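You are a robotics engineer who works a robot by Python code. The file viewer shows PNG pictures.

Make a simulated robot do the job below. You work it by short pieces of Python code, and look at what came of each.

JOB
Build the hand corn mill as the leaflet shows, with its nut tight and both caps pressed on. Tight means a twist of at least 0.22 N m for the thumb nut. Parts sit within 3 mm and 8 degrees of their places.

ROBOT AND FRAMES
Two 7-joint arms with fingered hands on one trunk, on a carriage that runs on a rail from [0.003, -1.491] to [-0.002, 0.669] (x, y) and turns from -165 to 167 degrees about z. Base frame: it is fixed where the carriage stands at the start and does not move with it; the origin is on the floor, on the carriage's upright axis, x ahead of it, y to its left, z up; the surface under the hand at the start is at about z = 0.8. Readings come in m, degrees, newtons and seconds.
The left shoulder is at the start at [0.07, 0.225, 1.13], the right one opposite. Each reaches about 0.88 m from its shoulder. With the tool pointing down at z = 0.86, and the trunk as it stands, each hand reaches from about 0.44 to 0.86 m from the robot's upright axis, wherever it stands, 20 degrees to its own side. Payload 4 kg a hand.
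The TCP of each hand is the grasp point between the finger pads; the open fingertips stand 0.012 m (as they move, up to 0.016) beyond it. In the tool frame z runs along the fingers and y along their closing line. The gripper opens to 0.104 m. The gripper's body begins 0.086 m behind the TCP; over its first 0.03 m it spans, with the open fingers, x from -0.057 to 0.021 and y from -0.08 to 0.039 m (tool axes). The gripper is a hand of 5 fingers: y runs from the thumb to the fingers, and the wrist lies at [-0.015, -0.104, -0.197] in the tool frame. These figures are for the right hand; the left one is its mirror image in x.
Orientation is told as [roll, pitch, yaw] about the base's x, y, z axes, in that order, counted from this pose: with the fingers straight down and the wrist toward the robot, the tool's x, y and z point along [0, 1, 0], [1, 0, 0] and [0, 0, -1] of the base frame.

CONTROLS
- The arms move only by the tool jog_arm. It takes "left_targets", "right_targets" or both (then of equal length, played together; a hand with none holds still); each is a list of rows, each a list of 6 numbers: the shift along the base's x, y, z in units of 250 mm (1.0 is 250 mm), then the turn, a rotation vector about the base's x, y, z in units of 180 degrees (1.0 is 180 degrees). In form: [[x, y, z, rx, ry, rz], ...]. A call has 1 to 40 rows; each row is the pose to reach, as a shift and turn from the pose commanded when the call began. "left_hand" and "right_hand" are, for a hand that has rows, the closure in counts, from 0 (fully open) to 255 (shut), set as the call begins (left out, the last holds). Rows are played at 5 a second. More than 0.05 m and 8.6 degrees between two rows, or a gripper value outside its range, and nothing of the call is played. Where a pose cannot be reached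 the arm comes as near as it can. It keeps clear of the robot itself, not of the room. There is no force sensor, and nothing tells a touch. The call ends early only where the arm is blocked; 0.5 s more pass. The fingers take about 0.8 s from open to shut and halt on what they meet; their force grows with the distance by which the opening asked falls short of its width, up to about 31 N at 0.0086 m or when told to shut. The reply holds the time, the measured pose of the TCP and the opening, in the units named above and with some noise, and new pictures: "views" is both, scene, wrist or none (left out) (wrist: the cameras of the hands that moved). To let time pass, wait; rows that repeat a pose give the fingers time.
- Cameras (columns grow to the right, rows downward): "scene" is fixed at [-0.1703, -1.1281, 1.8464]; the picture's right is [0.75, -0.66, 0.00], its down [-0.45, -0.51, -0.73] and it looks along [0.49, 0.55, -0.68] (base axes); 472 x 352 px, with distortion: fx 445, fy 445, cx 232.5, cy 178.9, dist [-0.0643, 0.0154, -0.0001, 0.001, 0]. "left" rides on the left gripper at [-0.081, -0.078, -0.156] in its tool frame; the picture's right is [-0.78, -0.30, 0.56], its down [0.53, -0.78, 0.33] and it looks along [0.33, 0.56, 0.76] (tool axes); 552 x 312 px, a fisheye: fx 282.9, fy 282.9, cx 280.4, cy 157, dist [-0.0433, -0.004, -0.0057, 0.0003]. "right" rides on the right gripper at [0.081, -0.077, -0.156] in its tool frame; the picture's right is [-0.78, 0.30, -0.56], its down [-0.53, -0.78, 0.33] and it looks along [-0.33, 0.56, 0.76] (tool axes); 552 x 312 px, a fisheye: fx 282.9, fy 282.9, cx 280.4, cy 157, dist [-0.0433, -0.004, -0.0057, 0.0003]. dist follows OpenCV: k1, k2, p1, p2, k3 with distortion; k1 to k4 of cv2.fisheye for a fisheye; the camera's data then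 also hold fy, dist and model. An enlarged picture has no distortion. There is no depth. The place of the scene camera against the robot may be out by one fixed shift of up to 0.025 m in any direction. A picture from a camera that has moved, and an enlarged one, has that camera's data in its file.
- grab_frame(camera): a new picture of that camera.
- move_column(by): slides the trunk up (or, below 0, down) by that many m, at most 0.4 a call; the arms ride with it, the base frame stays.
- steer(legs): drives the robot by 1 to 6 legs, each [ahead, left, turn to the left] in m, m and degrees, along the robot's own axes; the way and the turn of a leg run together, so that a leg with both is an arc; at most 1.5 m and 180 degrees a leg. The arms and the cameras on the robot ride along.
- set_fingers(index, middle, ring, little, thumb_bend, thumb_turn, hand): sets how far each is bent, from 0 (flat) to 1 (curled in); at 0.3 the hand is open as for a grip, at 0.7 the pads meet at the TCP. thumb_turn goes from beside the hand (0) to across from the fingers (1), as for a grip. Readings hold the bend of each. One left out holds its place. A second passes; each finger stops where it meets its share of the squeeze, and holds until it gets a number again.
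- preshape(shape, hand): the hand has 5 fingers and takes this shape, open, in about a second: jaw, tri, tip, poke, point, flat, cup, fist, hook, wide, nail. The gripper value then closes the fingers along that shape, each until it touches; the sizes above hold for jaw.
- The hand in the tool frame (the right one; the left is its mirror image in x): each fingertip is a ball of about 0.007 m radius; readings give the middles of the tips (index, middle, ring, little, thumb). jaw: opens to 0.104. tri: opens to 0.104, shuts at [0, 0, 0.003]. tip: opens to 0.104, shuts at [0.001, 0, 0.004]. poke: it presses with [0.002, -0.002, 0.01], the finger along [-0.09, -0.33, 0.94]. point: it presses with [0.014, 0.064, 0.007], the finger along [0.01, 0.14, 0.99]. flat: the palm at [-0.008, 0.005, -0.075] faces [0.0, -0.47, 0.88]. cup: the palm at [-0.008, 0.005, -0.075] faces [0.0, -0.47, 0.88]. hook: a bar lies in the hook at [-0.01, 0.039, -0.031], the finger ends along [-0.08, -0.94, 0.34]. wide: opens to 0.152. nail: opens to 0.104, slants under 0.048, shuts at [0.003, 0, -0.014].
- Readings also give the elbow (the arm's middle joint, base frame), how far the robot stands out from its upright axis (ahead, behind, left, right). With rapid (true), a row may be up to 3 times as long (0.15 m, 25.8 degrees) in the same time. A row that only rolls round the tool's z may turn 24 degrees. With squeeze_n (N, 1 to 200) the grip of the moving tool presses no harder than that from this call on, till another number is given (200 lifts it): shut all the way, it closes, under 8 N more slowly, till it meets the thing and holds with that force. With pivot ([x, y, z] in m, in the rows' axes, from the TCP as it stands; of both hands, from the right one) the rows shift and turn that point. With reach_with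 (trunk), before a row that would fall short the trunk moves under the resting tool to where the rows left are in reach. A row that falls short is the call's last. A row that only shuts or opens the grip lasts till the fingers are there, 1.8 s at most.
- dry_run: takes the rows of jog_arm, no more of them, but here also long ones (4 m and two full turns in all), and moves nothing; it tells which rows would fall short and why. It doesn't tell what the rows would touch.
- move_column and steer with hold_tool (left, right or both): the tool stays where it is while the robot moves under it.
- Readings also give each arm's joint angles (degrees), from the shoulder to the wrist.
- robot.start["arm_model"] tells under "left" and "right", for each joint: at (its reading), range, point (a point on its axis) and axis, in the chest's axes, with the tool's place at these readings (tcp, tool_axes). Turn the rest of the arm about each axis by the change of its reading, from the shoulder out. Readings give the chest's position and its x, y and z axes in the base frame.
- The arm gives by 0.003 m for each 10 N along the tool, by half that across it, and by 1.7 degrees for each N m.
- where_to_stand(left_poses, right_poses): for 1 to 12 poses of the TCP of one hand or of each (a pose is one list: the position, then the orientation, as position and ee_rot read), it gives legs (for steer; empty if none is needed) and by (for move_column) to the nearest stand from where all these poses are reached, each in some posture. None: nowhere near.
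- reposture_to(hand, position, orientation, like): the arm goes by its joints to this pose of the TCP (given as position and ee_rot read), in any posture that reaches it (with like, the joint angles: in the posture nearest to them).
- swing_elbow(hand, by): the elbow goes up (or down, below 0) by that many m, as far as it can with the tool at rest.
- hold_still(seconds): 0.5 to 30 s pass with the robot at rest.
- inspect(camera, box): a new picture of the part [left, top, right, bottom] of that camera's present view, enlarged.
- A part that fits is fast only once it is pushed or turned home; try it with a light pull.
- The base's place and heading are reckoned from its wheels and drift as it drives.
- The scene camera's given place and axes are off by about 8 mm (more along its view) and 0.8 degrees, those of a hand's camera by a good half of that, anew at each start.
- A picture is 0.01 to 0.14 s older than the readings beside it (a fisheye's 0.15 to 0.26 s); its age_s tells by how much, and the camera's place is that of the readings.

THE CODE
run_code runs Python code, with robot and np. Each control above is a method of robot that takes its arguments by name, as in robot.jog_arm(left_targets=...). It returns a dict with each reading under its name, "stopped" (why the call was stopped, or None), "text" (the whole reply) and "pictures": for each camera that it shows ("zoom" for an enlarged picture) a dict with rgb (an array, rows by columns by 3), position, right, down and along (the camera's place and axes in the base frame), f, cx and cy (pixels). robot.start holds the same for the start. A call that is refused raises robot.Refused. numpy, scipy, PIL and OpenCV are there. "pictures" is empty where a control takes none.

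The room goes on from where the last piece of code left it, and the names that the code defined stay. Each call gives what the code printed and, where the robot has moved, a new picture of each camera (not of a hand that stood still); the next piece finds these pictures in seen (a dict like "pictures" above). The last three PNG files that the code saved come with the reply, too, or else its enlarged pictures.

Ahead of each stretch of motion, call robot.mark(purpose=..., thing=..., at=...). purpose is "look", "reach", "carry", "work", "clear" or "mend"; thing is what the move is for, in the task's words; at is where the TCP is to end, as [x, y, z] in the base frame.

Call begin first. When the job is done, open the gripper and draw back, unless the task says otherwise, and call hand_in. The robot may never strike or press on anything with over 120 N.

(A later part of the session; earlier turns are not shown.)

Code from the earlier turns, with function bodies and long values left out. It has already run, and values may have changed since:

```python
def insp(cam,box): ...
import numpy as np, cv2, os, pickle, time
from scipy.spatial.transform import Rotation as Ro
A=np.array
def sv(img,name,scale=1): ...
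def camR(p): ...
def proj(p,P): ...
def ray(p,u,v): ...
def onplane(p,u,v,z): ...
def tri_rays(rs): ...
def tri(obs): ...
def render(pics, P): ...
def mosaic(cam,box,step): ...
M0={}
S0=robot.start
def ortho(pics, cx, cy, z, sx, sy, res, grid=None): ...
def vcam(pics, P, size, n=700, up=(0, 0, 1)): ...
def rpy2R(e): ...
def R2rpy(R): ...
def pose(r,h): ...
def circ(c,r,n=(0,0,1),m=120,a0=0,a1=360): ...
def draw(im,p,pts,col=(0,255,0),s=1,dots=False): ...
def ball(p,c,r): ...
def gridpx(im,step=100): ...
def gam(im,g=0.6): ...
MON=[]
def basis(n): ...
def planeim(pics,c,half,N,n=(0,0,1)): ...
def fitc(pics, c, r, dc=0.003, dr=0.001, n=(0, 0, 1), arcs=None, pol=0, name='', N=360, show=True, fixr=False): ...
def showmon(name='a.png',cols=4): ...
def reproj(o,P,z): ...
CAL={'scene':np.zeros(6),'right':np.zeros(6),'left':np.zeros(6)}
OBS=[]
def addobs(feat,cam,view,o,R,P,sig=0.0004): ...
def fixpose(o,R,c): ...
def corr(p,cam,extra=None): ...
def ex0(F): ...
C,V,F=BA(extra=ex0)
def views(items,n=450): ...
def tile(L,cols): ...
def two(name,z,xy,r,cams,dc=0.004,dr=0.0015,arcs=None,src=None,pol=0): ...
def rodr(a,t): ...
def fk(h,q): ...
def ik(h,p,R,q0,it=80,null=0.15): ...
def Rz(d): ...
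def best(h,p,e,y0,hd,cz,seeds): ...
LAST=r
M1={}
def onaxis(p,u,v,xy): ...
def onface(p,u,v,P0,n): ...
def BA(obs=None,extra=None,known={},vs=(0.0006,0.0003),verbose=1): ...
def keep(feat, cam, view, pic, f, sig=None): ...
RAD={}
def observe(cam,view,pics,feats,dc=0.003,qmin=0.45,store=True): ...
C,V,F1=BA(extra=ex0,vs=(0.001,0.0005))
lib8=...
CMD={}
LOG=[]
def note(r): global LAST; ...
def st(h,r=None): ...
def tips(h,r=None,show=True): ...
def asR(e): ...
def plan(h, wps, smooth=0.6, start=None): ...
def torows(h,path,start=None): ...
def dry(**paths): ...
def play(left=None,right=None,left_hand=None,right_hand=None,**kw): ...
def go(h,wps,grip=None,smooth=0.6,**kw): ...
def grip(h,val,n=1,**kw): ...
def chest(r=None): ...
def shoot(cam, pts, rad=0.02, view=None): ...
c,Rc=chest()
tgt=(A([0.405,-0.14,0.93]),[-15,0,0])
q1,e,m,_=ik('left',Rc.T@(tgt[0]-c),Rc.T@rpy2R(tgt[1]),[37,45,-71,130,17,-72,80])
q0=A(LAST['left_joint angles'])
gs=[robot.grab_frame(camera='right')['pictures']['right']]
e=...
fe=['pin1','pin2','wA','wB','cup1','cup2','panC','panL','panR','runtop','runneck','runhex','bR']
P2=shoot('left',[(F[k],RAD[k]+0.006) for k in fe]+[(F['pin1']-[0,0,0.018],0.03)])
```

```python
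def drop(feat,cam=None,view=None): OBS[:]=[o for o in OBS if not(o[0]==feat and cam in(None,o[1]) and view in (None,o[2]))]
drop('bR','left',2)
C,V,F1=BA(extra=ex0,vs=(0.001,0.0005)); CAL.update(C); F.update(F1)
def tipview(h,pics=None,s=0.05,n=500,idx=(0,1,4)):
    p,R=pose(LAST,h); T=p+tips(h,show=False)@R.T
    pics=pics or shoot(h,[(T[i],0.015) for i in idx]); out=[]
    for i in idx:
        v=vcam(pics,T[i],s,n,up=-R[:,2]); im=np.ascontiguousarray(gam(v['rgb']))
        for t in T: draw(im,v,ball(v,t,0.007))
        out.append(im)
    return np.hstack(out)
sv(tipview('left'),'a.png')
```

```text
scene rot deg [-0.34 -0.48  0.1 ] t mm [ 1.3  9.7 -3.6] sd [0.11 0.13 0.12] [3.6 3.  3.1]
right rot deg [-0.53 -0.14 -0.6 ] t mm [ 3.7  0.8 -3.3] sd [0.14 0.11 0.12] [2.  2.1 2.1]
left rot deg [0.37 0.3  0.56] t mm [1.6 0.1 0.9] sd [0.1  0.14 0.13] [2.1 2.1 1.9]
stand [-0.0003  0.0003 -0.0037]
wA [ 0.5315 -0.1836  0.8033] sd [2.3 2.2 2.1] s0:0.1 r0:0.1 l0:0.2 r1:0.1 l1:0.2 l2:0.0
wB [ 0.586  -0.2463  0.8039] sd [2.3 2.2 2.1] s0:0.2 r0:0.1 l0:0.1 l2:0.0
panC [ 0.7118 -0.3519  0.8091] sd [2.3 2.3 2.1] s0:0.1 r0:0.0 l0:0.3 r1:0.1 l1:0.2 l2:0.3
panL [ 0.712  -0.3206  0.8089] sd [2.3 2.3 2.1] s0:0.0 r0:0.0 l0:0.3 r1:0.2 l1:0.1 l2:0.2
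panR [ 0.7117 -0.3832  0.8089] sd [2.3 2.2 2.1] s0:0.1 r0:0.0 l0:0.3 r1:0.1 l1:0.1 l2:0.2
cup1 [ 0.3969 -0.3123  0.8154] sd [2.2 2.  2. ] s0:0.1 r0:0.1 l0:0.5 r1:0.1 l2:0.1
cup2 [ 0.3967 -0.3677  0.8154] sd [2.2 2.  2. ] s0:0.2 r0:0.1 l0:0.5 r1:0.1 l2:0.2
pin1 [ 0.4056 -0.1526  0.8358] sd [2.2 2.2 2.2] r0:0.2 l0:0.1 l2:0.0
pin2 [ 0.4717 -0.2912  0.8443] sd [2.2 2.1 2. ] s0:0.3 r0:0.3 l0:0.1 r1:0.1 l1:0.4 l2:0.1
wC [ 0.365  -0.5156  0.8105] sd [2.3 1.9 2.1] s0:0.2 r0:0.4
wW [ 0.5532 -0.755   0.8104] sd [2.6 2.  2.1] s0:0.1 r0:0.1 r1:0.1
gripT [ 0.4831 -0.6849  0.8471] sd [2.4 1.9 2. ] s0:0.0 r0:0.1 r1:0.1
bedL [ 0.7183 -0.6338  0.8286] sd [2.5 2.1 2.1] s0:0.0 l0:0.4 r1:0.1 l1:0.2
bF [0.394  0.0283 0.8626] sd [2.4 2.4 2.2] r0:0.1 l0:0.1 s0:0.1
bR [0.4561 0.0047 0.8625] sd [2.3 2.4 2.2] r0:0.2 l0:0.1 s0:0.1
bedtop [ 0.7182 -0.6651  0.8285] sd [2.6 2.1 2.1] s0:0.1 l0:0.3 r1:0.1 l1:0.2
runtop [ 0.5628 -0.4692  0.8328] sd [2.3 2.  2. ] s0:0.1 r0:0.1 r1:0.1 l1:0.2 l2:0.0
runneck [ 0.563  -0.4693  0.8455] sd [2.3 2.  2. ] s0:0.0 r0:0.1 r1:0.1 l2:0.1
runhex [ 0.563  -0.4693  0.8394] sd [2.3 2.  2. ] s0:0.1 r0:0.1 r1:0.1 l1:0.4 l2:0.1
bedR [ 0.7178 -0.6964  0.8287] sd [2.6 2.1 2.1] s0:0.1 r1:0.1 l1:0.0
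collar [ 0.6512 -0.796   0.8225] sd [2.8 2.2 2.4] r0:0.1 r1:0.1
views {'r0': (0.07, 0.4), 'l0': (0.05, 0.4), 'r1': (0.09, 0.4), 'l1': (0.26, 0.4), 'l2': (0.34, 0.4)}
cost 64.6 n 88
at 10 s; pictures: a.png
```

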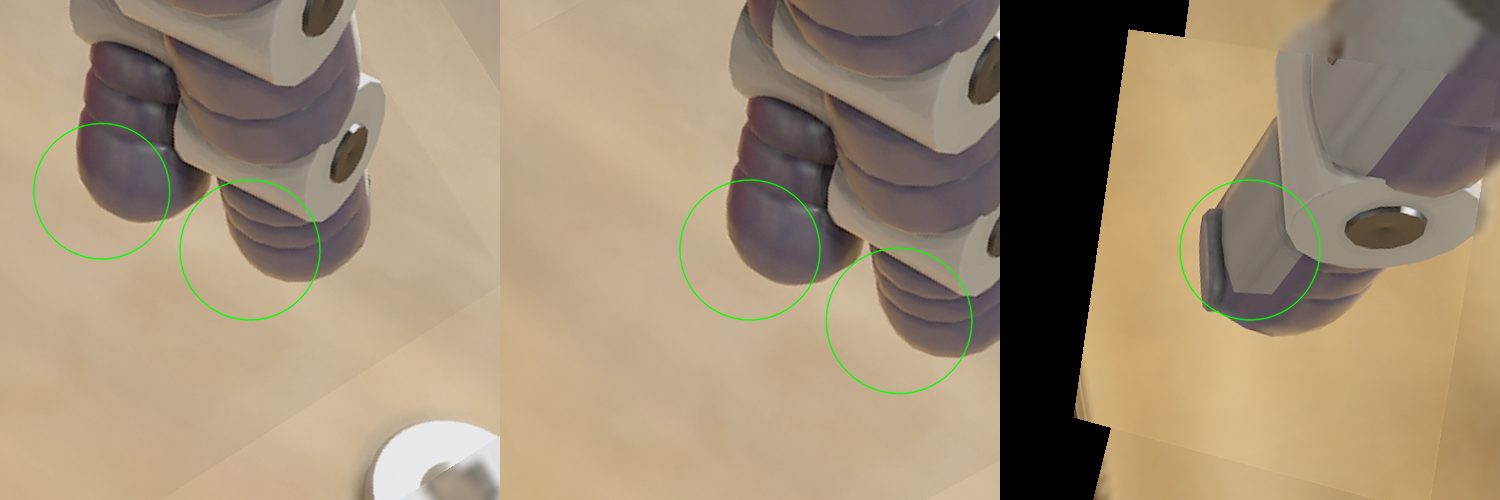

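```python
def tipfit(h,pics,rd,idx=(0,1,4),dc=0.005):
    # centre of each fingertip's round end, as a ray in the raw camera
    p,R=pose(rd,h); T=p+A(rd[h+'_fingertips'])@R.T; out=[]
    for i in idx:
        o=pics[0]['position']; n=(o-T[i])/np.linalg.norm(o-T[i]); u,v_,n=basis(n)
        zdir=R[:,2]; a=np.degrees(np.arctan2(zdir@v_,zdir@u))
        f=fitc(pics,T[i],0.0070 if i<4 else 0.0082,dc,0.0005,n=n,arcs=[(a-75,a+75)] if i<4 else [(a-45,a+45)],name='%s tip%d'%(h[0],i))
        out.append((i,f)); print(h,i,'seen - read, tool mm',(R.T@(f['c']-T[i])*1000).round(1),round(f['r']*1000,1),round(f['q'],2))
    return out
def rawp(pics): return [{**q,'position':q['raw'][0],'right':q['raw'][1][:,0],'down':q['raw'][1][:,1],'along':q['raw'][1][:,2]} for q in pics]
p,R=pose(LAST,'left'); T=p+tips('left',show=False)@R.T
PT2=shoot('left',[(T[i],0.018) for i in (0,1,4)])
PTr=shoot('right',[(t,0.018) for t in (pose(LAST,'right')[0]+tips('right',show=False)@pose(LAST,'right')[1].T)[[0,1,2,4]]])
tf={}
tf['right',0]=tipfit('right',M0['right'],S0,(0,1,2,4)); tf['right',1]=tipfit('right',rawp(PTr),LAST,(0,1,2,4))
tf['left',0]=tipfit('left',M0['left'],S0,(0,1,2,4)); tf['left',2]=tipfit('left',rawp(PT2),LAST)
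showmon('a.png',4)
for h,rd,pp in (('left',LAST,rawp(PT2)[0]),('right',LAST,rawp(PTr)[0])):
    p,R=pose(rd,h); print(h,R.T@(pp['position']-p),(R.T@camR(pp))[:,2],(R.T@camR(pp))[:,0])
```

```text
right 0 seen - read, tool mm [-1.7  1.4 -2. ] 7.2 1.0
right 1 seen - read, tool mm [-1.6  0.3 -1.2] 7.0 0.76
right 2 seen - read, tool mm [-0.7  0.9 -1.3] 7.1 0.76
right 4 seen - read, tool mm [-0.6  0.4 -0.3] 9.2 0.97
right 0 seen - read, tool mm [-1.6  2.5 -2.9] 6.7 0.9
right 1 seen - read, tool mm [-1.5  1.7 -2.3] 6.8 0.78
right 2 seen - read, tool mm [-0.5  2.2 -2.3] 6.7 0.84
right 4 seen - read, tool mm [-1.2  2.1 -0.9] 9.3 0.9
left 0 seen - read, tool mm [ 0.2  3.7 -3.3] 6.8 0.96
left 1 seen - read, tool mm [ 0.4  3.2 -3. ] 6.8 0.78
left 2 seen - read, tool mm [ 0.5  2.5 -2.6] 6.3 0.78
left 4 seen - read, tool mm [ 2.1  1.  -1.2] 8.9 0.71
left 0 seen - read, tool mm [ 0.1  4.5 -3.8] 7.0 0.88
left 1 seen - read, tool mm [ 0.6  4.3 -4. ] 7.2 0.84
left 4 seen - read, tool mm [ 1.4  2.4 -1. ] 8.9 0.73
left [-0.0818 -0.0765 -0.1553] [0.3322 0.5562 0.7618] [-0.7771 -0.2964  0.5553]
right [ 0.0819 -0.0772 -0.1558] [-0.3344  0.5574  0.76  ] [-0.7752  0.2959 -0.5581]
at 10 s; pictures: a.png
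```

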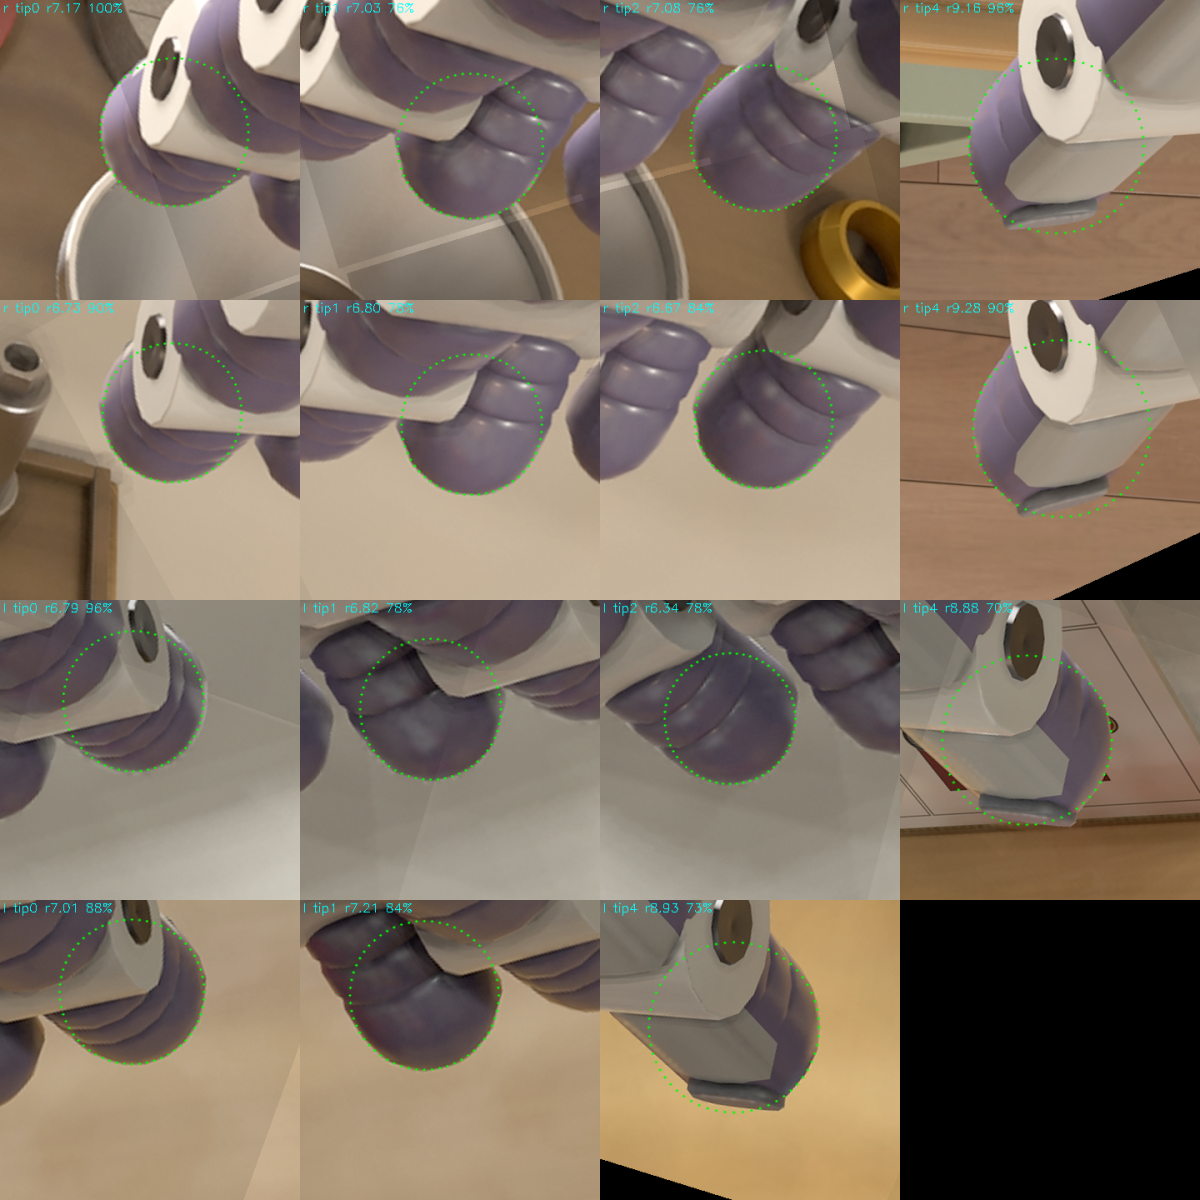

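```python
C,V,F1=BA(extra=ex0,vs=(0.006,0.001))
for k,v_ in V.items():
    if k!='stand': print(k,np.degrees(v_[:3]).round(2),(v_[3:]*1000).round(1))
OB0=list(OBS)
for sc in (0.99,0.995,1.005,1.01):
    ob=[]
    for o in OB0:
        d=o[5].copy()
        if o[1]=='left': d[:2]*=sc; d/=np.linalg.norm(d)
        ob.append(o[:5]+(d,o[6]))
    print(sc); BA(ob,extra=ex0,vs=(0.001,0.0005),verbose=['none'])
```

```text
scene rot deg [-0.06 -0.45 -0.17] t mm [ 0.3 13.7  4.8] sd [0.13 0.17 0.16] [4.2 3.3 4.4]
right rot deg [-0.1  -0.03 -0.37] t mm [ 1.4 -0.3 -1.7] sd [0.21 0.2  0.21] [2.2 2.2 2.2]
left rot deg [0.33 0.09 0.27] t mm [0.7 0.5 1.6] sd [0.18 0.19 0.2 ] [2.3 2.2 2.1]
stand [ 0.0003  0.0011 -0.0026]
wA [ 0.5323 -0.1829  0.8065] sd [2.6 2.7 2.7] s0:0.1 r0:0.1 l0:0.0 r1:0.1 l1:0.1 l2:0.0
wB [ 0.5867 -0.2451  0.8073] sd [2.6 2.6 2.7] s0:0.2 r0:0.1 l0:0.0 l2:0.0
panC [ 0.7118 -0.3498  0.8132] sd [2.8 2.6 2.7] s0:0.1 r0:0.1 l0:0.1 r1:0.0 l1:0.1 l2:0.0
panL [ 0.7119 -0.3186  0.8132] sd [2.8 2.7 2.7] s0:0.1 r0:0.0 l0:0.1 r1:0.1 l1:0.0 l2:0.0
panR [ 0.7118 -0.3808  0.8132] sd [2.8 2.6 2.7] s0:0.0 r0:0.0 l0:0.0 r1:0.0 l1:0.0 l2:0.0
cup1 [ 0.399  -0.3109  0.817 ] sd [2.4 2.4 2.6] s0:0.0 r0:0.0 l0:0.1 r1:0.1 l2:0.0
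cup2 [ 0.3989 -0.3661  0.817 ] sd [2.4 2.3 2.6] s0:0.1 r0:0.0 l0:0.1 r1:0.1 l2:0.1
pin1 [ 0.4071 -0.1523  0.838 ] sd [2.5 2.6 2.7] r0:0.2 l0:0.1 l2:0.0
pin2 [ 0.4731 -0.2899  0.8464] sd [2.4 2.4 2.5] s0:0.3 r0:0.2 l0:0.2 r1:0.1 l1:0.0 l2:0.0
wC [ 0.3675 -0.5136  0.813 ] sd [2.5 2.2 2.7] s0:0.0 r0:0.1
wW [ 0.5555 -0.7508  0.813 ] sd [3.  2.5 2.8] s0:0.0 r0:0.0 r1:0.0
gripT [ 0.4854 -0.6814  0.8492] sd [2.7 2.3 2.6] s0:0.0 r0:0.0 r1:0.0
bedL [ 0.7193 -0.6297  0.8319] sd [3.  2.6 2.7] s0:0.0 l0:0.1 r1:0.1 l1:0.1
bF [0.3949 0.0276 0.8646] sd [2.7 3.  2.7] r0:0.1 l0:0.1 s0:0.1
bR [0.4568 0.0044 0.8646] sd [2.7 3.  2.7] r0:0.1 l0:0.0 s0:0.0
bedtop [ 0.7193 -0.6608  0.8318] sd [3.1 2.6 2.7] s0:0.0 l0:0.1 r1:0.0 l1:0.0
runtop [ 0.5641 -0.4668  0.8356] sd [2.6 2.3 2.6] s0:0.1 r0:0.1 r1:0.1 l1:0.1 l2:0.1
runneck [ 0.5641 -0.4668  0.8483] sd [2.6 2.3 2.6] s0:0.0 r0:0.0 r1:0.0 l2:0.0
runhex [ 0.5642 -0.4669  0.8422] sd [2.6 2.3 2.6] s0:0.0 r0:0.1 r1:0.1 l1:0.2 l2:0.1
bedR [ 0.7192 -0.6919  0.8318] sd [3.1 2.6 2.7] s0:0.0 r1:0.0 l1:0.0
collar [ 0.6528 -0.7912  0.8258] sd [3.3 2.7 3.1] r0:0.0 r1:0.0
views {'r0': (0.22, 0.6), 'l0': (0.08, 0.2), 'r1': (0.36, 0.3), 'l1': (0.25, 0.4), 'l2': (0.81, 0.1)}
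cost 11.4 n 88
('scene', 0) [-0. -0. -0.] [0. 0. 0.]
('right', 0) [-0.02 -0.1  -0.2 ] [ 0.3 -0.1 -0.4]
('left', 0) [0.01 0.   0.08] [-0.2 -0.1 -0.1]
('right', 1) [-0.12  0.05 -0.33] [-0.2  0.   0.2]
('left', 1) [-0.24  0.02 -0.07] [0.3 0.  0.3]
('left', 2) [0.7  0.11 0.39] [-0.   0.1 -0. ]
0.99
scene rot deg [-0.37 -0.52  0.08] t mm [ 2.   8.7 -2.4] sd [0.12 0.14 0.12] [3.6 3.  3.1]
right rot deg [-0.48 -0.18 -0.64] t mm [ 3.   0.  -2.3] sd [0.14 0.11 0.12] [2.  2.1 2.1]
left rot deg [0.34 0.22 0.51] t mm [ 1.3  0.4 -1.5] sd [0.1  0.13 0.13] [2.1 2.1 1.9]
stand [ 0.      0.0005 -0.004 ]
views {'r0': (0.08, 0.4), 'l0': (0.04, 0.4), 'r1': (0.1, 0.4), 'l1': (0.27, 0.4), 'l2': (0.34, 0.5)}
cost 69.1 n 88
0.995
scene rot deg [-0.35 -0.5   0.09] t mm [ 1.6  9.2 -3. ] sd [0.12 0.13 0.12] [3.6 3.  3.1]
right rot deg [-0.51 -0.16 -0.62] t mm [ 3.4  0.4 -2.8] sd [0.14 0.11 0.12] [2.  2.1 2.1]
left rot deg [0.35 0.27 0.54] t mm [ 1.4  0.2 -0.3] sd [0.1  0.13 0.13] [2.1 2.1 1.9]
stand [-0.0002  0.0004 -0.0038]
views {'r0': (0.08, 0.4), 'l0': (0.05, 0.4), 'r1': (0.1, 0.4), 'l1': (0.27, 0.4), 'l2': (0.34, 0.5)}
cost 65.4 n 88
1.005
scene rot deg [-0.32 -0.46  0.11] t mm [ 1.  10.3 -4.3] sd [0.11 0.13 0.12] [3.6 3.  3.1]
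right rot deg [-0.55 -0.12 -0.59] t mm [ 4.   1.1 -3.8] sd [0.14 0.11 0.12] [2.  2.1 2.1]
left rot deg [0.39 0.33 0.58] t mm [ 1.8 -0.1  2. ] sd [0.1  0.14 0.13] [2.1 2.1 1.9]
stand [-0.0005  0.0002 -0.0035]
views {'r0': (0.07, 0.4), 'l0': (0.05, 0.3), 'r1': (0.09, 0.4), 'l1': (0.26, 0.4), 'l2': (0.34, 0.4)}
cost 66.5 n 88
1.01
scene rot deg [-0.31 -0.45  0.11] t mm [ 0.8 10.9 -5.1] sd [0.11 0.14 0.12] [3.7 3.  3.1]
right rot deg [-0.57 -0.1  -0.58] t mm [ 4.4  1.5 -4.2] sd [0.14 0.11 0.12] [2.  2.1 2.1]
left rot deg [0.4  0.35 0.59] t mm [ 2.  -0.2  3.2] sd [0.1  0.14 0.13] [2.1 2.1 1.9]
stand [-0.0006  0.     -0.0034]
views {'r0': (0.07, 0.4), 'l0': (0.06, 0.3), 'r1': (0.08, 0.4), 'l1': (0.25, 0.4), 'l2': (0.33, 0.4)}
cost 70.9 n 88
at 10 s; pictures: none, as the robot has not moved
```

```python
CAL.update(C); F.update(F1)
print([q['age_s'] for q in P2][:5],P2[0]['raw'][0])
note(robot.hold_still(seconds=0.5)); st('left')
fe=['pin1','pin2','wA','wB','cup1','cup2','panC','runtop']
P3=shoot('left',[(F[k],RAD[k]+0.008) for k in fe]); print([q['age_s'] for q in P3][:5],P3[0]['raw'][0])
_=observe('left',2,corr(P2,'left'),fe,0.009,store=False); _=observe('left',3,P3,fe,0.009,store=False); MON.clear()
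sv(P3[0]['rgb'],'a.png')
```

```text
[0.235, 0.235, 0.235, 0.235, 0.235] [ 0.3274 -0.1817  1.0856]
left t 10.6 [0.4047, -0.1428, 0.9147] [-14.9, -0.2, 0.1] open 0.102 off mm [-0.3  0.2 -0.3] deg [ 0.1 -0.2  0.1] q [46.7, 47.2, -68.4, 136.2, 29.7, -77.5, 78.1] elbow [0.1885, 0.216, 1.0517] chest z 1.2084
[0.244, 0.244, 0.244, 0.244, 0.244] [ 0.3275 -0.182   1.0855]
left 2 {'pin1': (-2.7, 1.0, 0.64), 'pin2': (-1.4, 2.4, 0.67), 'wA': (-3.9, 2.5, 0.95), 'wB': (-4.1, 3.6, 0.97), 'cup1': (-1.2, 1.4, 0.98), 'cup2': (-0.6, 1.6, 1.0), 'panC': (-6.0, 6.6, 0.93), 'runtop': (-1.7, 5.6, 0.89)}
left 3 {'pin1': (2.7, -0.0, 0.64), 'pin2': (2.9, -1.2, 0.53), 'wA': (3.6, -0.3, 0.94), 'wB': (4.1, -0.9, 0.97), 'cup1': (2.5, -0.6, 0.99), 'cup2': (2.3, -0.8, 0.98), 'panC': (5.5, -2.2, 0.97), 'runtop': (4.5, -2.9, 0.74)}
at 11 s; pictures: scene, a.png
```

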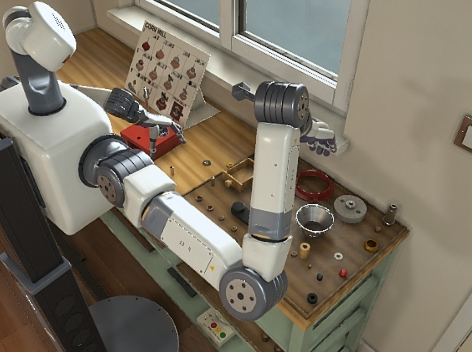

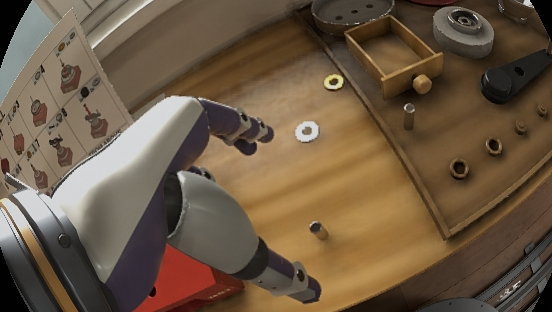

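```python
OBS[:]=[o for o in OBS if not (o[2] in (1,2) and o[1]!='scene')]
fe=['pin1','pin2','wA','wB','cup1','cup2','panC','panL','panR','runtop','runneck','runhex']
P3=shoot('left',[(F[k],RAD[k]+0.01) for k in fe]); _=observe('left',3,P3,fe,0.009)
fr=['wA','panC','panL','panR','cup1','cup2','wW','gripT','bedL','bedR','bedtop','runtop','runneck','runhex','collar']
R3=shoot('right',[(F[k],RAD[k]+0.01) for k in fr]); _=observe('right',3,R3,fr,0.009); MON.clear()
C,V,F1=BA(extra=ex0,vs=(0.0015,0.0006)); CAL.update(C); F.update(F1)
sv(tipview('left'),'a.png')
```

```text
left 3 {'pin1': (2.7, -0.0, 0.66), 'pin2': (2.9, -1.2, 0.53), 'wA': (3.6, -0.3, 0.94), 'wB': (4.1, -0.9, 0.97), 'cup1': (2.5, -0.6, 1.0), 'cup2': (2.3, -0.8, 0.98), 'panC': (5.5, -2.1, 0.98), 'panL': (5.6, -1.9, 0.97), 'panR': (5.4, -2.4, 0.97), 'runtop': (3.7, -2.4, 0.86), 'runneck': (3.6, -2.5, 0.88), 'runhex': (3.3, -2.2, 0.82)}
right 3 {'wA': (4.1, 5.0, 0.96), 'panC': (4.4, 3.7, 0.92), 'panL': (4.6, 3.9, 0.94), 'panR': (4.2, 3.5, 0.97), 'cup1': (2.8, 4.4, 0.97), 'cup2': (2.6, 4.1, 1.0), 'wW': (1.5, 2.5, 0.97), 'gripT': (1.6, 2.7, 0.93), 'bedL': (2.7, 2.2, 0.82), 'bedR': (2.3, 2.1, 0.88), 'bedtop': (2.5, 2.1, 0.93), 'runtop': (3.1, 3.1, 0.8), 'runneck': (2.9, 3.1, 0.9), 'runhex': (3.1, 3.3, 0.66), 'collar': (1.6, 2.2, 1.0)}
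scene rot deg [-0.04 -0.39 -0.2 ] t mm [-1.5 12.2  9.7] sd [0.12 0.15 0.15] [3.8 3.2 4.1]
right rot deg [-0.11 -0.03 -0.62] t mm [ 1.  -1.  -1.6] sd [0.15 0.13 0.15] [2.1 2.1 2.2]
left rot deg [0.24 0.12 0.23] t mm [0.6 0.9 1.3] sd [0.13 0.15 0.15] [2.2 2.2 2.1]
stand [-0.0006 -0.0003 -0.0005]
wA [ 0.5325 -0.183   0.8088] sd [2.5 2.5 2.5] s0:0.0 r0:0.1 l0:0.0 l3:0.0 r3:0.0
wB [ 0.5866 -0.2449  0.8097] sd [2.5 2.4 2.5] s0:0.2 r0:0.1 l0:0.0 l3:0.0
panC [ 0.7111 -0.3492  0.8158] sd [2.7 2.5 2.6] s0:0.1 r0:0.1 l0:0.1 l3:0.0 r3:0.1
panL [ 0.7112 -0.3182  0.8158] sd [2.7 2.5 2.6] s0:0.1 r0:0.1 l0:0.1 l3:0.0 r3:0.1
panR [ 0.711  -0.3802  0.8158] sd [2.7 2.4 2.6] s0:0.1 r0:0.0 l0:0.1 l3:0.0 r3:0.1
cup1 [ 0.3997 -0.3103  0.8191] sd [2.3 2.2 2.4] s0:0.0 r0:0.0 l0:0.1 l3:0.0 r3:0.1
cup2 [ 0.3995 -0.3653  0.8191] sd [2.3 2.2 2.4] s0:0.1 r0:0.0 l0:0.0 l3:0.0 r3:0.0
pin1 [ 0.4078 -0.1524  0.8399] sd [2.4 2.4 2.5] r0:0.2 l0:0.1 l3:0.0
pin2 [ 0.4732 -0.2897  0.8488] sd [2.4 2.2 2.4] s0:0.1 r0:0.1 l0:0.4 l3:0.0
wC [ 0.3681 -0.5122  0.8153] sd [2.4 2.1 2.5] s0:0.1 r0:0.2
wW [ 0.5553 -0.7486  0.8156] sd [2.7 2.3 2.6] s0:0.0 r0:0.0 r3:0.0
gripT [ 0.4855 -0.6794  0.8515] sd [2.5 2.2 2.5] s0:0.0 r0:0.0 r3:0.1
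bedL [ 0.7185 -0.628   0.8345] sd [2.8 2.4 2.6] s0:0.0 l0:0.1 r3:0.1
bF [0.3957 0.0268 0.8662] sd [2.6 2.7 2.5] r0:0.0 l0:0.1 s0:0.1
bR [0.4574 0.0037 0.8662] sd [2.6 2.7 2.5] r0:0.1 l0:0.0 s0:0.1
bedtop [ 0.7184 -0.659   0.8344] sd [2.8 2.4 2.6] s0:0.0 l0:0.0 r3:0.0
runtop [ 0.5641 -0.4657  0.8378] sd [2.5 2.2 2.5] s0:0.1 r0:0.1 l3:0.1 r3:0.1
runneck [ 0.5641 -0.4657  0.8505] sd [2.4 2.2 2.4] s0:0.0 r0:0.1 l3:0.0 r3:0.1
runhex [ 0.5642 -0.4657  0.8444] sd [2.5 2.2 2.4] s0:0.0 r0:0.1 l3:0.2 r3:0.2
bedR [ 0.7182 -0.69    0.8345] sd [2.9 2.5 2.7] s0:0.0 r3:0.0
collar [ 0.652  -0.7887  0.8287] sd [3.  2.6 2.9] r0:0.0 r3:0.0
views {'r0': (0.08, 0.6), 'l0': (0.08, 0.1), 'l3': (0.06, 0.2), 'r3': (0.09, 0.5)}
cost 10.8 n 77
at 11 s; pictures: a.png
```

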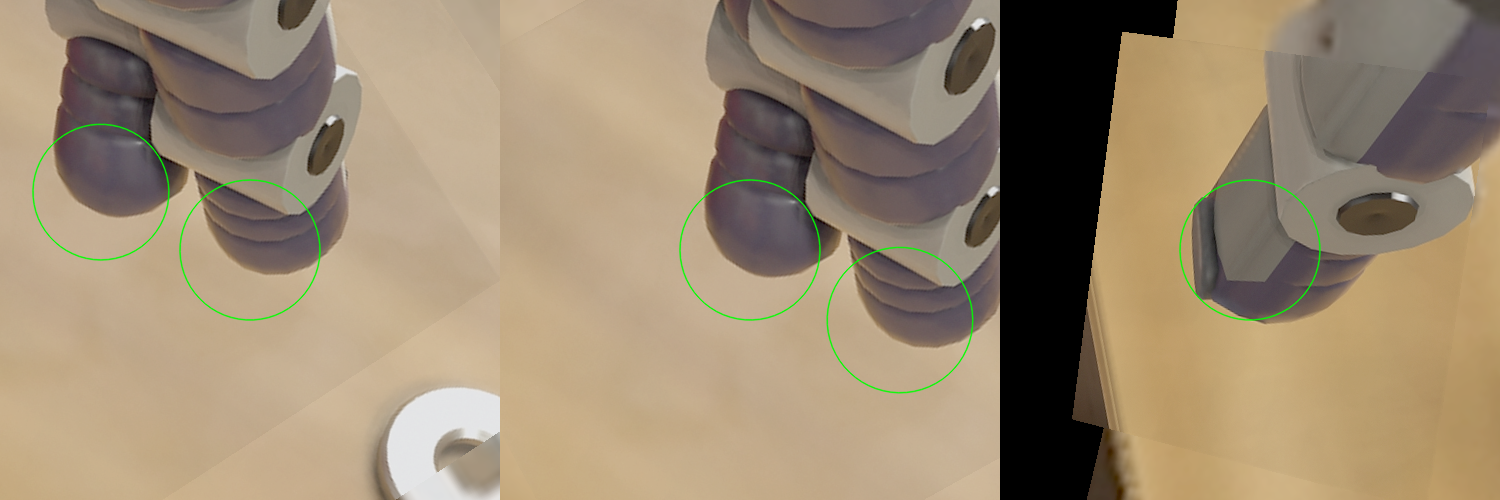

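```python
src=open('/workdir/lib6.py').read().replace("extra(dict(zip(allf,Fa)))","extra(dict(zip(allf,Fa)),Cc)")
open('/workdir/lib6.py','w').write(src); _RAD=RAD; exec(src); RAD=_RAD
def mkCT(s):
    M=np.stack([A([-0.7762*1,s*0.2958,-s*0.5570]),A([-s*0.534,-0.7776,0.3315]),A([-s*0.3335,0.5562,0.7612])],1); U,_,Vt=np.linalg.svd(M)
    return A([s*0.0816,-0.0774,-0.1554]),U@Vt
CT={'right':mkCT(1),'left':mkCT(-1)}
print(CT['left'][1], (pose(LAST,'left')[1].T@P3[0]['raw'][1]))
TIPO=[]
for (h,vw),L in tf.items():
    rd=S0 if vw==0 else [l for l in LOG if l['time']<10.3][-1]
    for i,f in L: TIPO.append((h,i,A(rd[h+'_fingertips'])[i],f['R'].T@f['d']))
def tipres(Cc):
    out={}
    for h,i,t,d in TIPO:
        o,R=fixpose(*CT[h],Cc[1 if h=='right' else 2]); e=(R@d)*np.linalg.norm(t-o)+o-t
        out.setdefault((h,i==4),[]).append(e*(1 if h=='right' else A([-1,1,1])))
    return {k:np.mean(v,0) for k,v in out.items()}
def ex1(F,Cc):
    t=tipres(Cc); r=list(ex0(F))
    for th in (False,True): r+=list((t['right',th]+t['left',th])/2/0.0017)+list((t['right',th]-t['left',th])/0.0008)
    return r
C,V,F1=BA(extra=ex1,vs=(0.0012,0.0005),verbose=['wA','pin1','pin2','bF','bR','wC']); CAL.update(C); F.update(F1)
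print({k:(v_*1000).round(1) for k,v_ in tipres([C['scene'],C['right'],C['left']]).items()})
```

```text
[[-0.7763  0.5345  0.3343]
 [-0.2959 -0.7771  0.5555]
 [ 0.5567  0.3323  0.7614]] [[-0.7769  0.5351  0.3317]
 [-0.2967 -0.7759  0.5567]
 [ 0.5553  0.3341  0.7616]]
scene rot deg [-0.07 -0.38 -0.23] t mm [-3.2 13.6 11.5] sd [0.11 0.11 0.12] [2.7 2.7 3. ]
right rot deg [-0.12 -0.   -0.66] t mm [-1.4  0.3 -0.9] sd [0.13 0.11 0.09] [1.  1.1 1.6]
left rot deg [0.25 0.15 0.19] t mm [1.9 3.3 2.5] sd [0.11 0.12 0.1 ] [0.9 1.  1.6]
stand [-0.0006  0.     -0.0005]
wA [ 0.5308 -0.183   0.8068] sd [1.5 0.9 2.1] s0:0.0 r0:0.1 l0:0.0 l3:0.0 r3:0.0
pin1 [ 0.4062 -0.1525  0.8378] sd [1.4 0.9 2.1] r0:0.2 l0:0.1 l3:0.0
pin2 [ 0.4716 -0.2895  0.8467] sd [1.4 0.7 1.9] s0:0.1 r0:0.1 l0:0.4 l3:0.0
wC [ 0.3667 -0.512   0.8135] sd [1.5 0.8 2.1] s0:0.1 r0:0.2
bF [0.3942 0.0266 0.8639] sd [1.4 1.3 2.1] r0:0.1 l0:0.1 s0:0.1
bR [0.4557 0.0035 0.8639] sd [1.5 1.3 2. ] r0:0.1 l0:0.0 s0:0.1
views {'r0': (0.07, 0.5), 'l0': (0.07, 0.0), 'l3': (0.05, 0.1), 'r3': (0.08, 0.5)}
cost 13.8 n 77
{('right', False): array([-0.6,  0.8, -1.1]), ('right', True): array([-1. ,  0.1, -0.6]), ('left', False): array([-0.3,  1. , -1.1]), ('left', True): array([-1.2, -0.2, -0.6])}
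at 11 s; pictures: none, as the robot has not moved
```

```python
def hold(path,n=2): return path+[path[-1]]*n
def gos(h,wps,grip=None,smooth=0.6,n=2,**kw):
    return play(**{h:hold(plan(h,wps,smooth),n),h+'_hand':grip},**kw)
def tool(h,pic):
    # the tool's pose that goes with this corrected picture
    o,R=pic['raw']; Rt=R@CT[h][1].T; return o-Rt@CT[h][0],Rt
def toolview(h,pics,P=None,s=0.09,n=800,marks=(),up=(0,0,1),balls=True):
    p,R=tool(h,pics[0]); v=vcam(pics,p if P is None else P,s,n,up=up); im=np.ascontiguousarray(gam(v['rgb'],0.7))
    if balls:
        for t in p+tips(h,show=False)@R.T: draw(im,v,ball(v,t,0.007))
    for m in marks: draw(im,v,m,(0,255,255))
    return im
Rg=rpy2R([-15,0,0]); pg=F['pin1']+[0,0,-0.007]-0.003*Rg[:,2]
gos('left',[(pg+[0,0,0.03],Rg,0.12),(pg,Rg,0.06)],grip=150); tips('left')
P4=shoot('left',[(pg,0.045)]+[(F[k],RAD[k]+0.006) for k in ('wA','wB','cup1','cup2','panC','runtop')])
_=observe('left',4,P4,['pin1','wA','wB','cup1','cup2','runtop'],0.004); showmon('b.png',6)
p,R=tool('left',P4[0]); print('tool',p,R2rpy(R))
sv(toolview('left',P4,marks=[circ(F['pin1'],0.0045),circ(F['pin1']-[0,0,0.034],0.0045)]),'a.png')
```

```text
left t 12.6 [0.4053, -0.1512, 0.8334] [-15.1, -0.3, 0.0] open 0.0419 off mm [-0.9  0.5 -0.3] deg [-0.1 -0.3 -0. ] q [38.8, 45.3, -74.1, 128.1, 17.4, -68.3, 79.1] elbow [0.1715, 0.2092, 1.0172] chest z 1.2095
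left tri bend [0.54, 0.54, 0.95, 0.96, 0.54, 1.0] tips mm [[-8.4, 27.7, 4.6], [8.0, 29.5, 3.2], [26.1, -6.4, -55.6], [35.6, -8.8, -62.0], [-0.1, -28.6, 2.6]]
out of view left [ 0.7093 -0.349   0.8139] [340.5885 -26.4773]
out of view left [ 0.5625 -0.4654  0.8359] [462.2526 -19.8732]
left 4 {'pin1': (0.8, 2.9, 0.52), 'wA': (-0.4, 0.4, 0.94), 'wB': (-0.0, 0.5, 0.83), 'cup1': (-0.0, -0.2, 0.98), 'cup2': (0.2, -0.3, 0.99), 'runtop': (433.5, -130.8, 0.03)}
tool [ 0.4058 -0.1517  0.834 ] [-14.9947  -0.2108   0.1476]
at 13 s; pictures: scene, left, b.png, a.png
```

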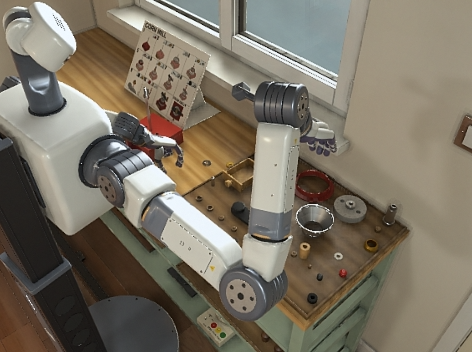

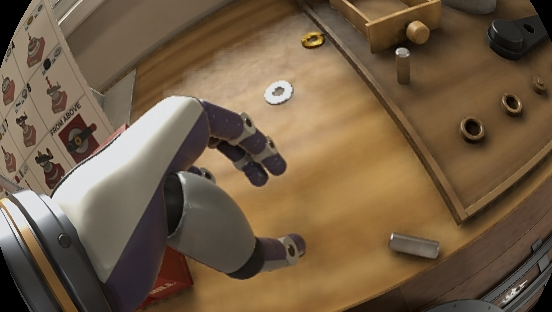

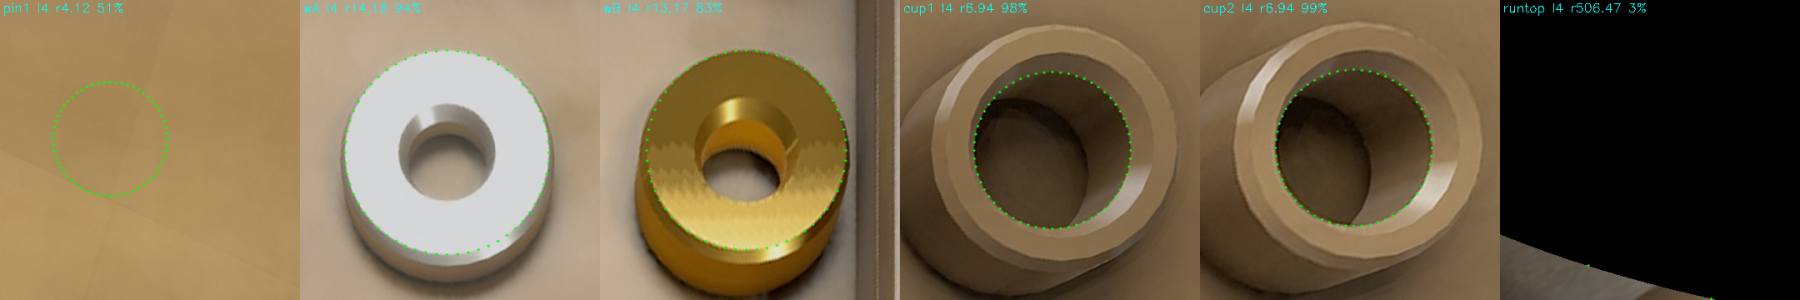

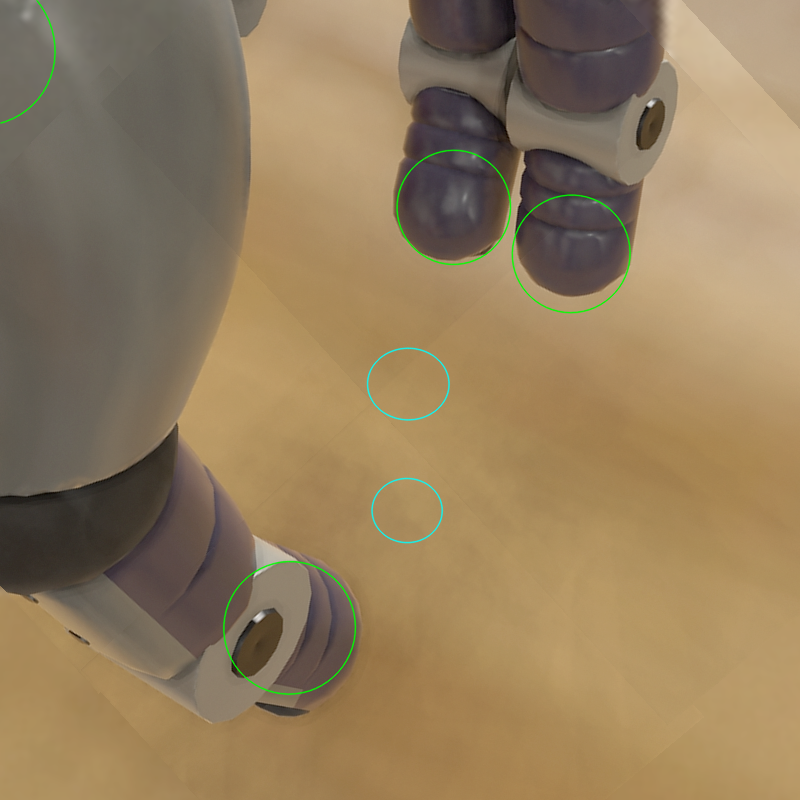

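```python
drop('pin1','left',4)
g=corr(robot.grab_frame(camera='left')['pictures']['left'],'left')
c0=onplane(g,413,245,0.81); print(c0)
P5=shoot('left',[(c0,0.04)])
sv(gam(ortho(P5,c0[0],c0[1],0.8098,0.09,0.09,0.0001,0.01),0.7),'a.png')
print(LOG[-1]['text'])
sv(g['rgb'],'b.png',2)
```

```text
[ 0.3471 -0.2235  0.81  ]
time: 12.6
left_position: [0.4053, -0.1512, 0.8334]
left_ee_rot: [-15.1, -0.3, 0.0]
left_opening: 0.0419
left_shape: tri
left_bend: [0.54, 0.54, 0.95, 0.96, 0.54, 1.0]
left_fingertips: [[-0.0084, 0.0277, 0.0046], [0.008, 0.0295, 0.0032], [0.0261, -0.0064, -0.0556], [0.0356, -0.0088, -0.062], [-0.0001, -0.0286, 0.0026]]
left_joint angles: [38.8, 45.3, -74.1, 128.1, 17.4, -68.3, 79.1]
left_elbow: [0.1715, 0.2092, 1.0172]
right_position: [0.3758, -0.7029, 1.2367]
right_ee_rot: [0.1, 0.1, 7.8]
right_opening: 0.1038
right_shape: jaw
right_bend: [0.3, 0.3, 0.3, 0.3, 0.3, 0.97]
right_fingertips: [[0.0067, 0.0579, 0.0033], [-0.0103, 0.0587, 0.0033], [-0.0278, 0.0588, -0.0002], [-0.0427, 0.0575, -0.0186], [-0.0008, -0.0595, 0.0016]]
right_joint angles: [-9.3, 77.7, 71.1, 117.9, 93.7, -115.2, 17.9]
right_elbow: [0.1479, -0.8177, 1.1541]
left joints allow a turn about the tool's z of: [50.0, -100.0]
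trunk travel left (down, up): [-0.703, 0.237]
robot x, y, heading: [0.0032, -0.2709, 7.7]
stands out: [0.485, 0.317, 1.17, 1.441]
chest position: [0.0014, -0.2728, 1.2095]
chest axes: [[0.9908, 0.1357, 0.0], [-0.1357, 0.9908, 0.0], [0.0, 0.0, 1.0]]
at 13 s; pictures: a.png, b.png
```

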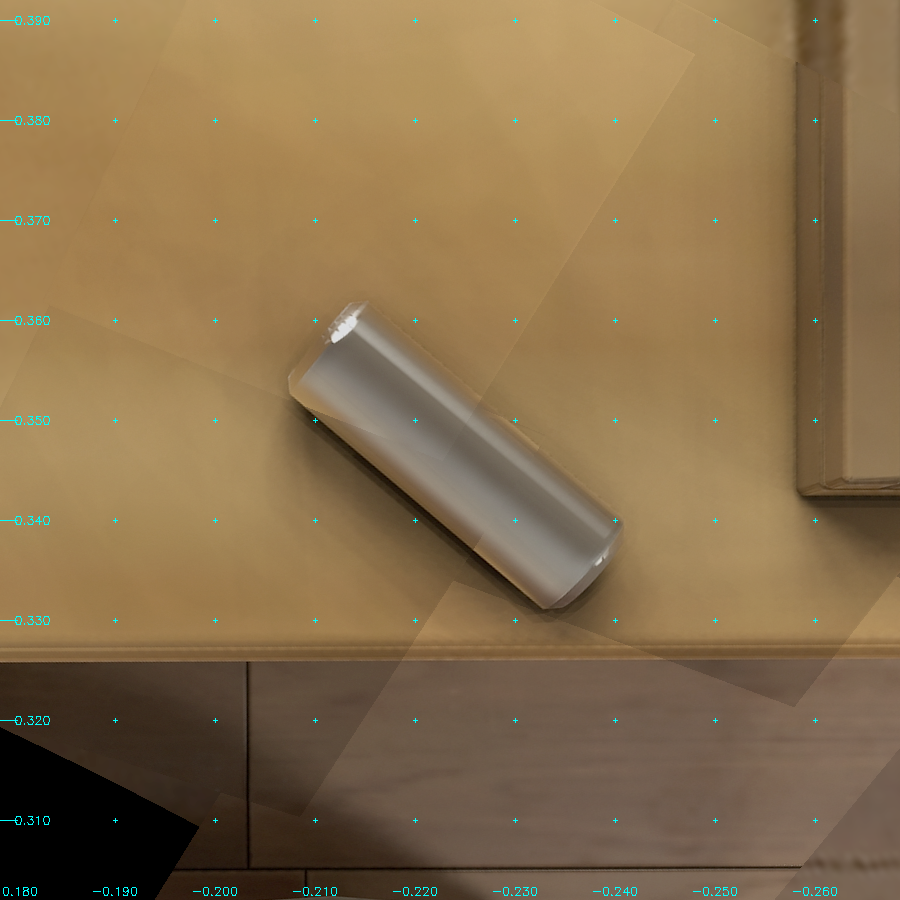

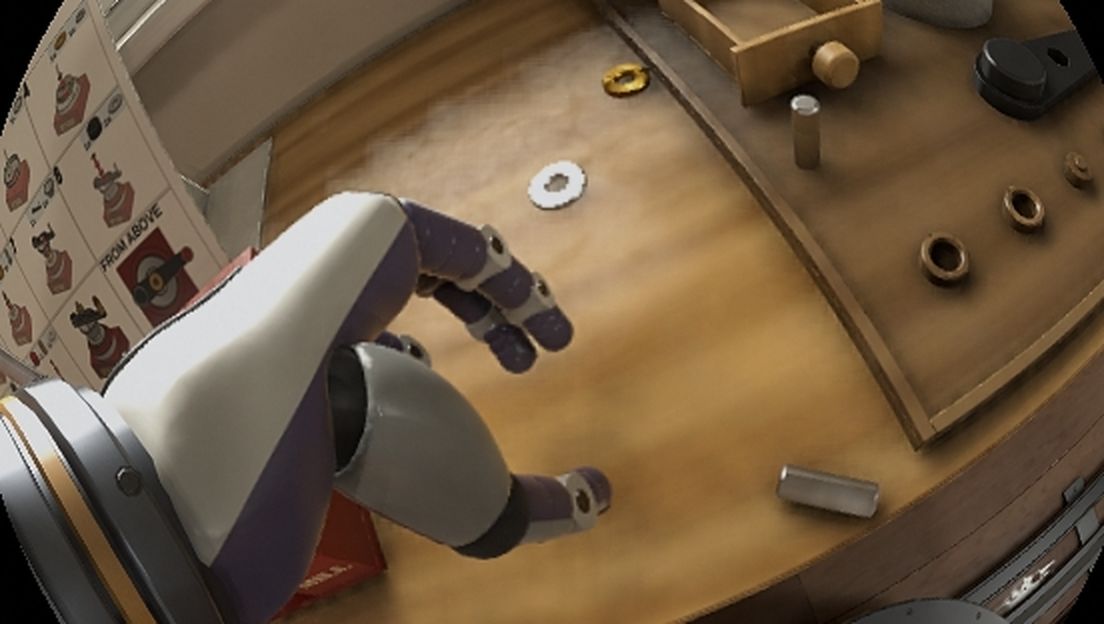

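```python
def cyl(pics,top,r,L,name='cyl'):
    # overlay of an upright cylinder
    v=vcam(pics,A(top)-[0,0,L/2],max(L,2*r)*1.6,600); im=np.ascontiguousarray(gam(v['rgb'],0.7))
    draw(im,v,circ(top,r-0.0015),(0,255,0)); draw(im,v,circ(A(top)-[0,0,0.0015],r),(0,255,255)); draw(im,v,circ(A(top)-[0,0,L-0.0015],r),(0,255,255))
    return im
P5=shoot('left',[(F['pin2']-[0,0,0.018],0.03)])
f=fitc(P5,F['pin2'],0.0045,0.003,0.0002,name='pin2'); print(f['c'],f['q']); keep('pin2','left',4,P5[0],f)
f=fitc(P3,F['pin2'],0.0045,0.006,0.0002,name='pin2') if False else None
R3b=shoot('right',[(F['pin2']-[0,0,0.018],0.03),(c0,0.035)])
sv(np.hstack([cyl(P5,F['pin2'],0.006,0.036),cyl(R3b,F['pin2'],0.006,0.036),gam(ortho(R3b,c0[0],c0[1],0.8098,0.06,0.06,0.0001,0.01),0.7)]),'a.png'); MON.clear()
c,Rc=chest()
def tryik(h,p,e,seeds=None,v=True):
    seeds=seeds or [[40,20,-40,100,0,-80,70],[70,40,-70,90,90,-60,-20],[40,80,-70,110,130,-50,-80]]
    b=max((ik(h,Rc.T@(A(p)-c),Rc.T@asR(e),s,50) for s in seeds),key=lambda s:(s[1]<0.002)*100+s[2]-1000*s[1])
    if v: print(h,np.round(p,3),e if len(np.shape(e))==1 else R2rpy(e).round(0),'err %.3f margin %.0f'%(b[1],b[2]),b[0].round(0),'wrist',(Rc@b[3][5]+c).round(2),'elbow',(Rc@b[3][3]+c).round(2))
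    return b
for t1 in (-45,-35,-25,0,25): tryik('right',[0.35,-0.22,0.81],[t1,0,141])
for ps in (10,30,50,70): tryik('right',[0.4557,0.0035,0.885],[50,0,ps])
tryik('left',[0.4716,-0.2895,0.84],[-15,0,0]); _=tryik('left',[0.448,0.065,0.88],[-15,0,7])
```

```text
[ 0.4722 -0.2893  0.8467] 0.5
right [ 0.35 -0.22  0.81] [-45, 0, 141] err 0.000 margin 24 [ 38.  46. -81. 120.  73. -31. -92.] wrist [ 0.35 -0.39  0.96] elbow [ 0.29 -0.7   1.02]
right [ 0.35 -0.22  0.81] [-35, 0, 141] err 0.000 margin 26 [ 41.  43. -78. 118.  74. -43. -84.] wrist [ 0.37 -0.36  0.98] elbow [ 0.3  -0.68  1.01]
right [ 0.35 -0.22  0.81] [-25, 0, 141] err 0.000 margin 28 [ 44.  38. -78. 116.  77. -53. -77.] wrist [ 0.39 -0.34  1.  ] elbow [ 0.32 -0.65  1.01]
right [ 0.35 -0.22  0.81] [0, 0, 141] err 0.000 margin 42 [ 55.  27. -83. 102.  91. -70. -67.] wrist [ 0.44 -0.27  1.01] elbow [ 0.37 -0.59  1.03]
right [ 0.35 -0.22  0.81] [25, 0, 141] err 0.000 margin 28 [ 60.  14. -87.  81. 105. -87. -62.] wrist [ 0.49 -0.21  0.98] elbow [ 0.4  -0.51  1.04]
right [0.456 0.004 0.885] [50, 0, 10] err 0.000 margin 28 [ 33.   5. -64.  97.  10. -51.  90.] wrist [ 0.38 -0.17  1.  ] elbow [ 0.3  -0.47  0.93]
right [0.456 0.004 0.885] [50, 0, 30] err 0.000 margin 34 [ 48.  11. -73.  88.  46. -35.  66.] wrist [ 0.45 -0.19  1.  ] elbow [ 0.36 -0.5   0.99]
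right [0.456 0.004 0.885] [50, 0, 50] err 0.000 margin 30 [ 54.   7. -74.  73.  91. -39.  18.] wrist [ 0.51 -0.18  1.  ] elbow [ 0.38 -0.47  1.02]
right [0.456 0.004 0.885] [50, 0, 70] err 0.000 margin 19 [ 56.  -4. -65.  50. 104. -63. -13.] wrist [ 0.57 -0.15  1.  ] elbow [ 0.38 -0.4   1.03]
left [ 0.472 -0.29   0.84 ] [-15, 0, 0] err 0.000 margin 35 [ 46.  18. -77. 109.  17. -77.  80.] wrist [ 0.37 -0.22  1.03] elbow [0.27 0.08 0.98]
left [0.448 0.065 0.88 ] [-15, 0, 7] err 0.000 margin 24 [ 46.  75. -67. 120.  47. -44.  61.] wrist [0.34 0.12 1.07] elbow [0.08 0.29 1.14]
at 13 s; pictures: a.png
```

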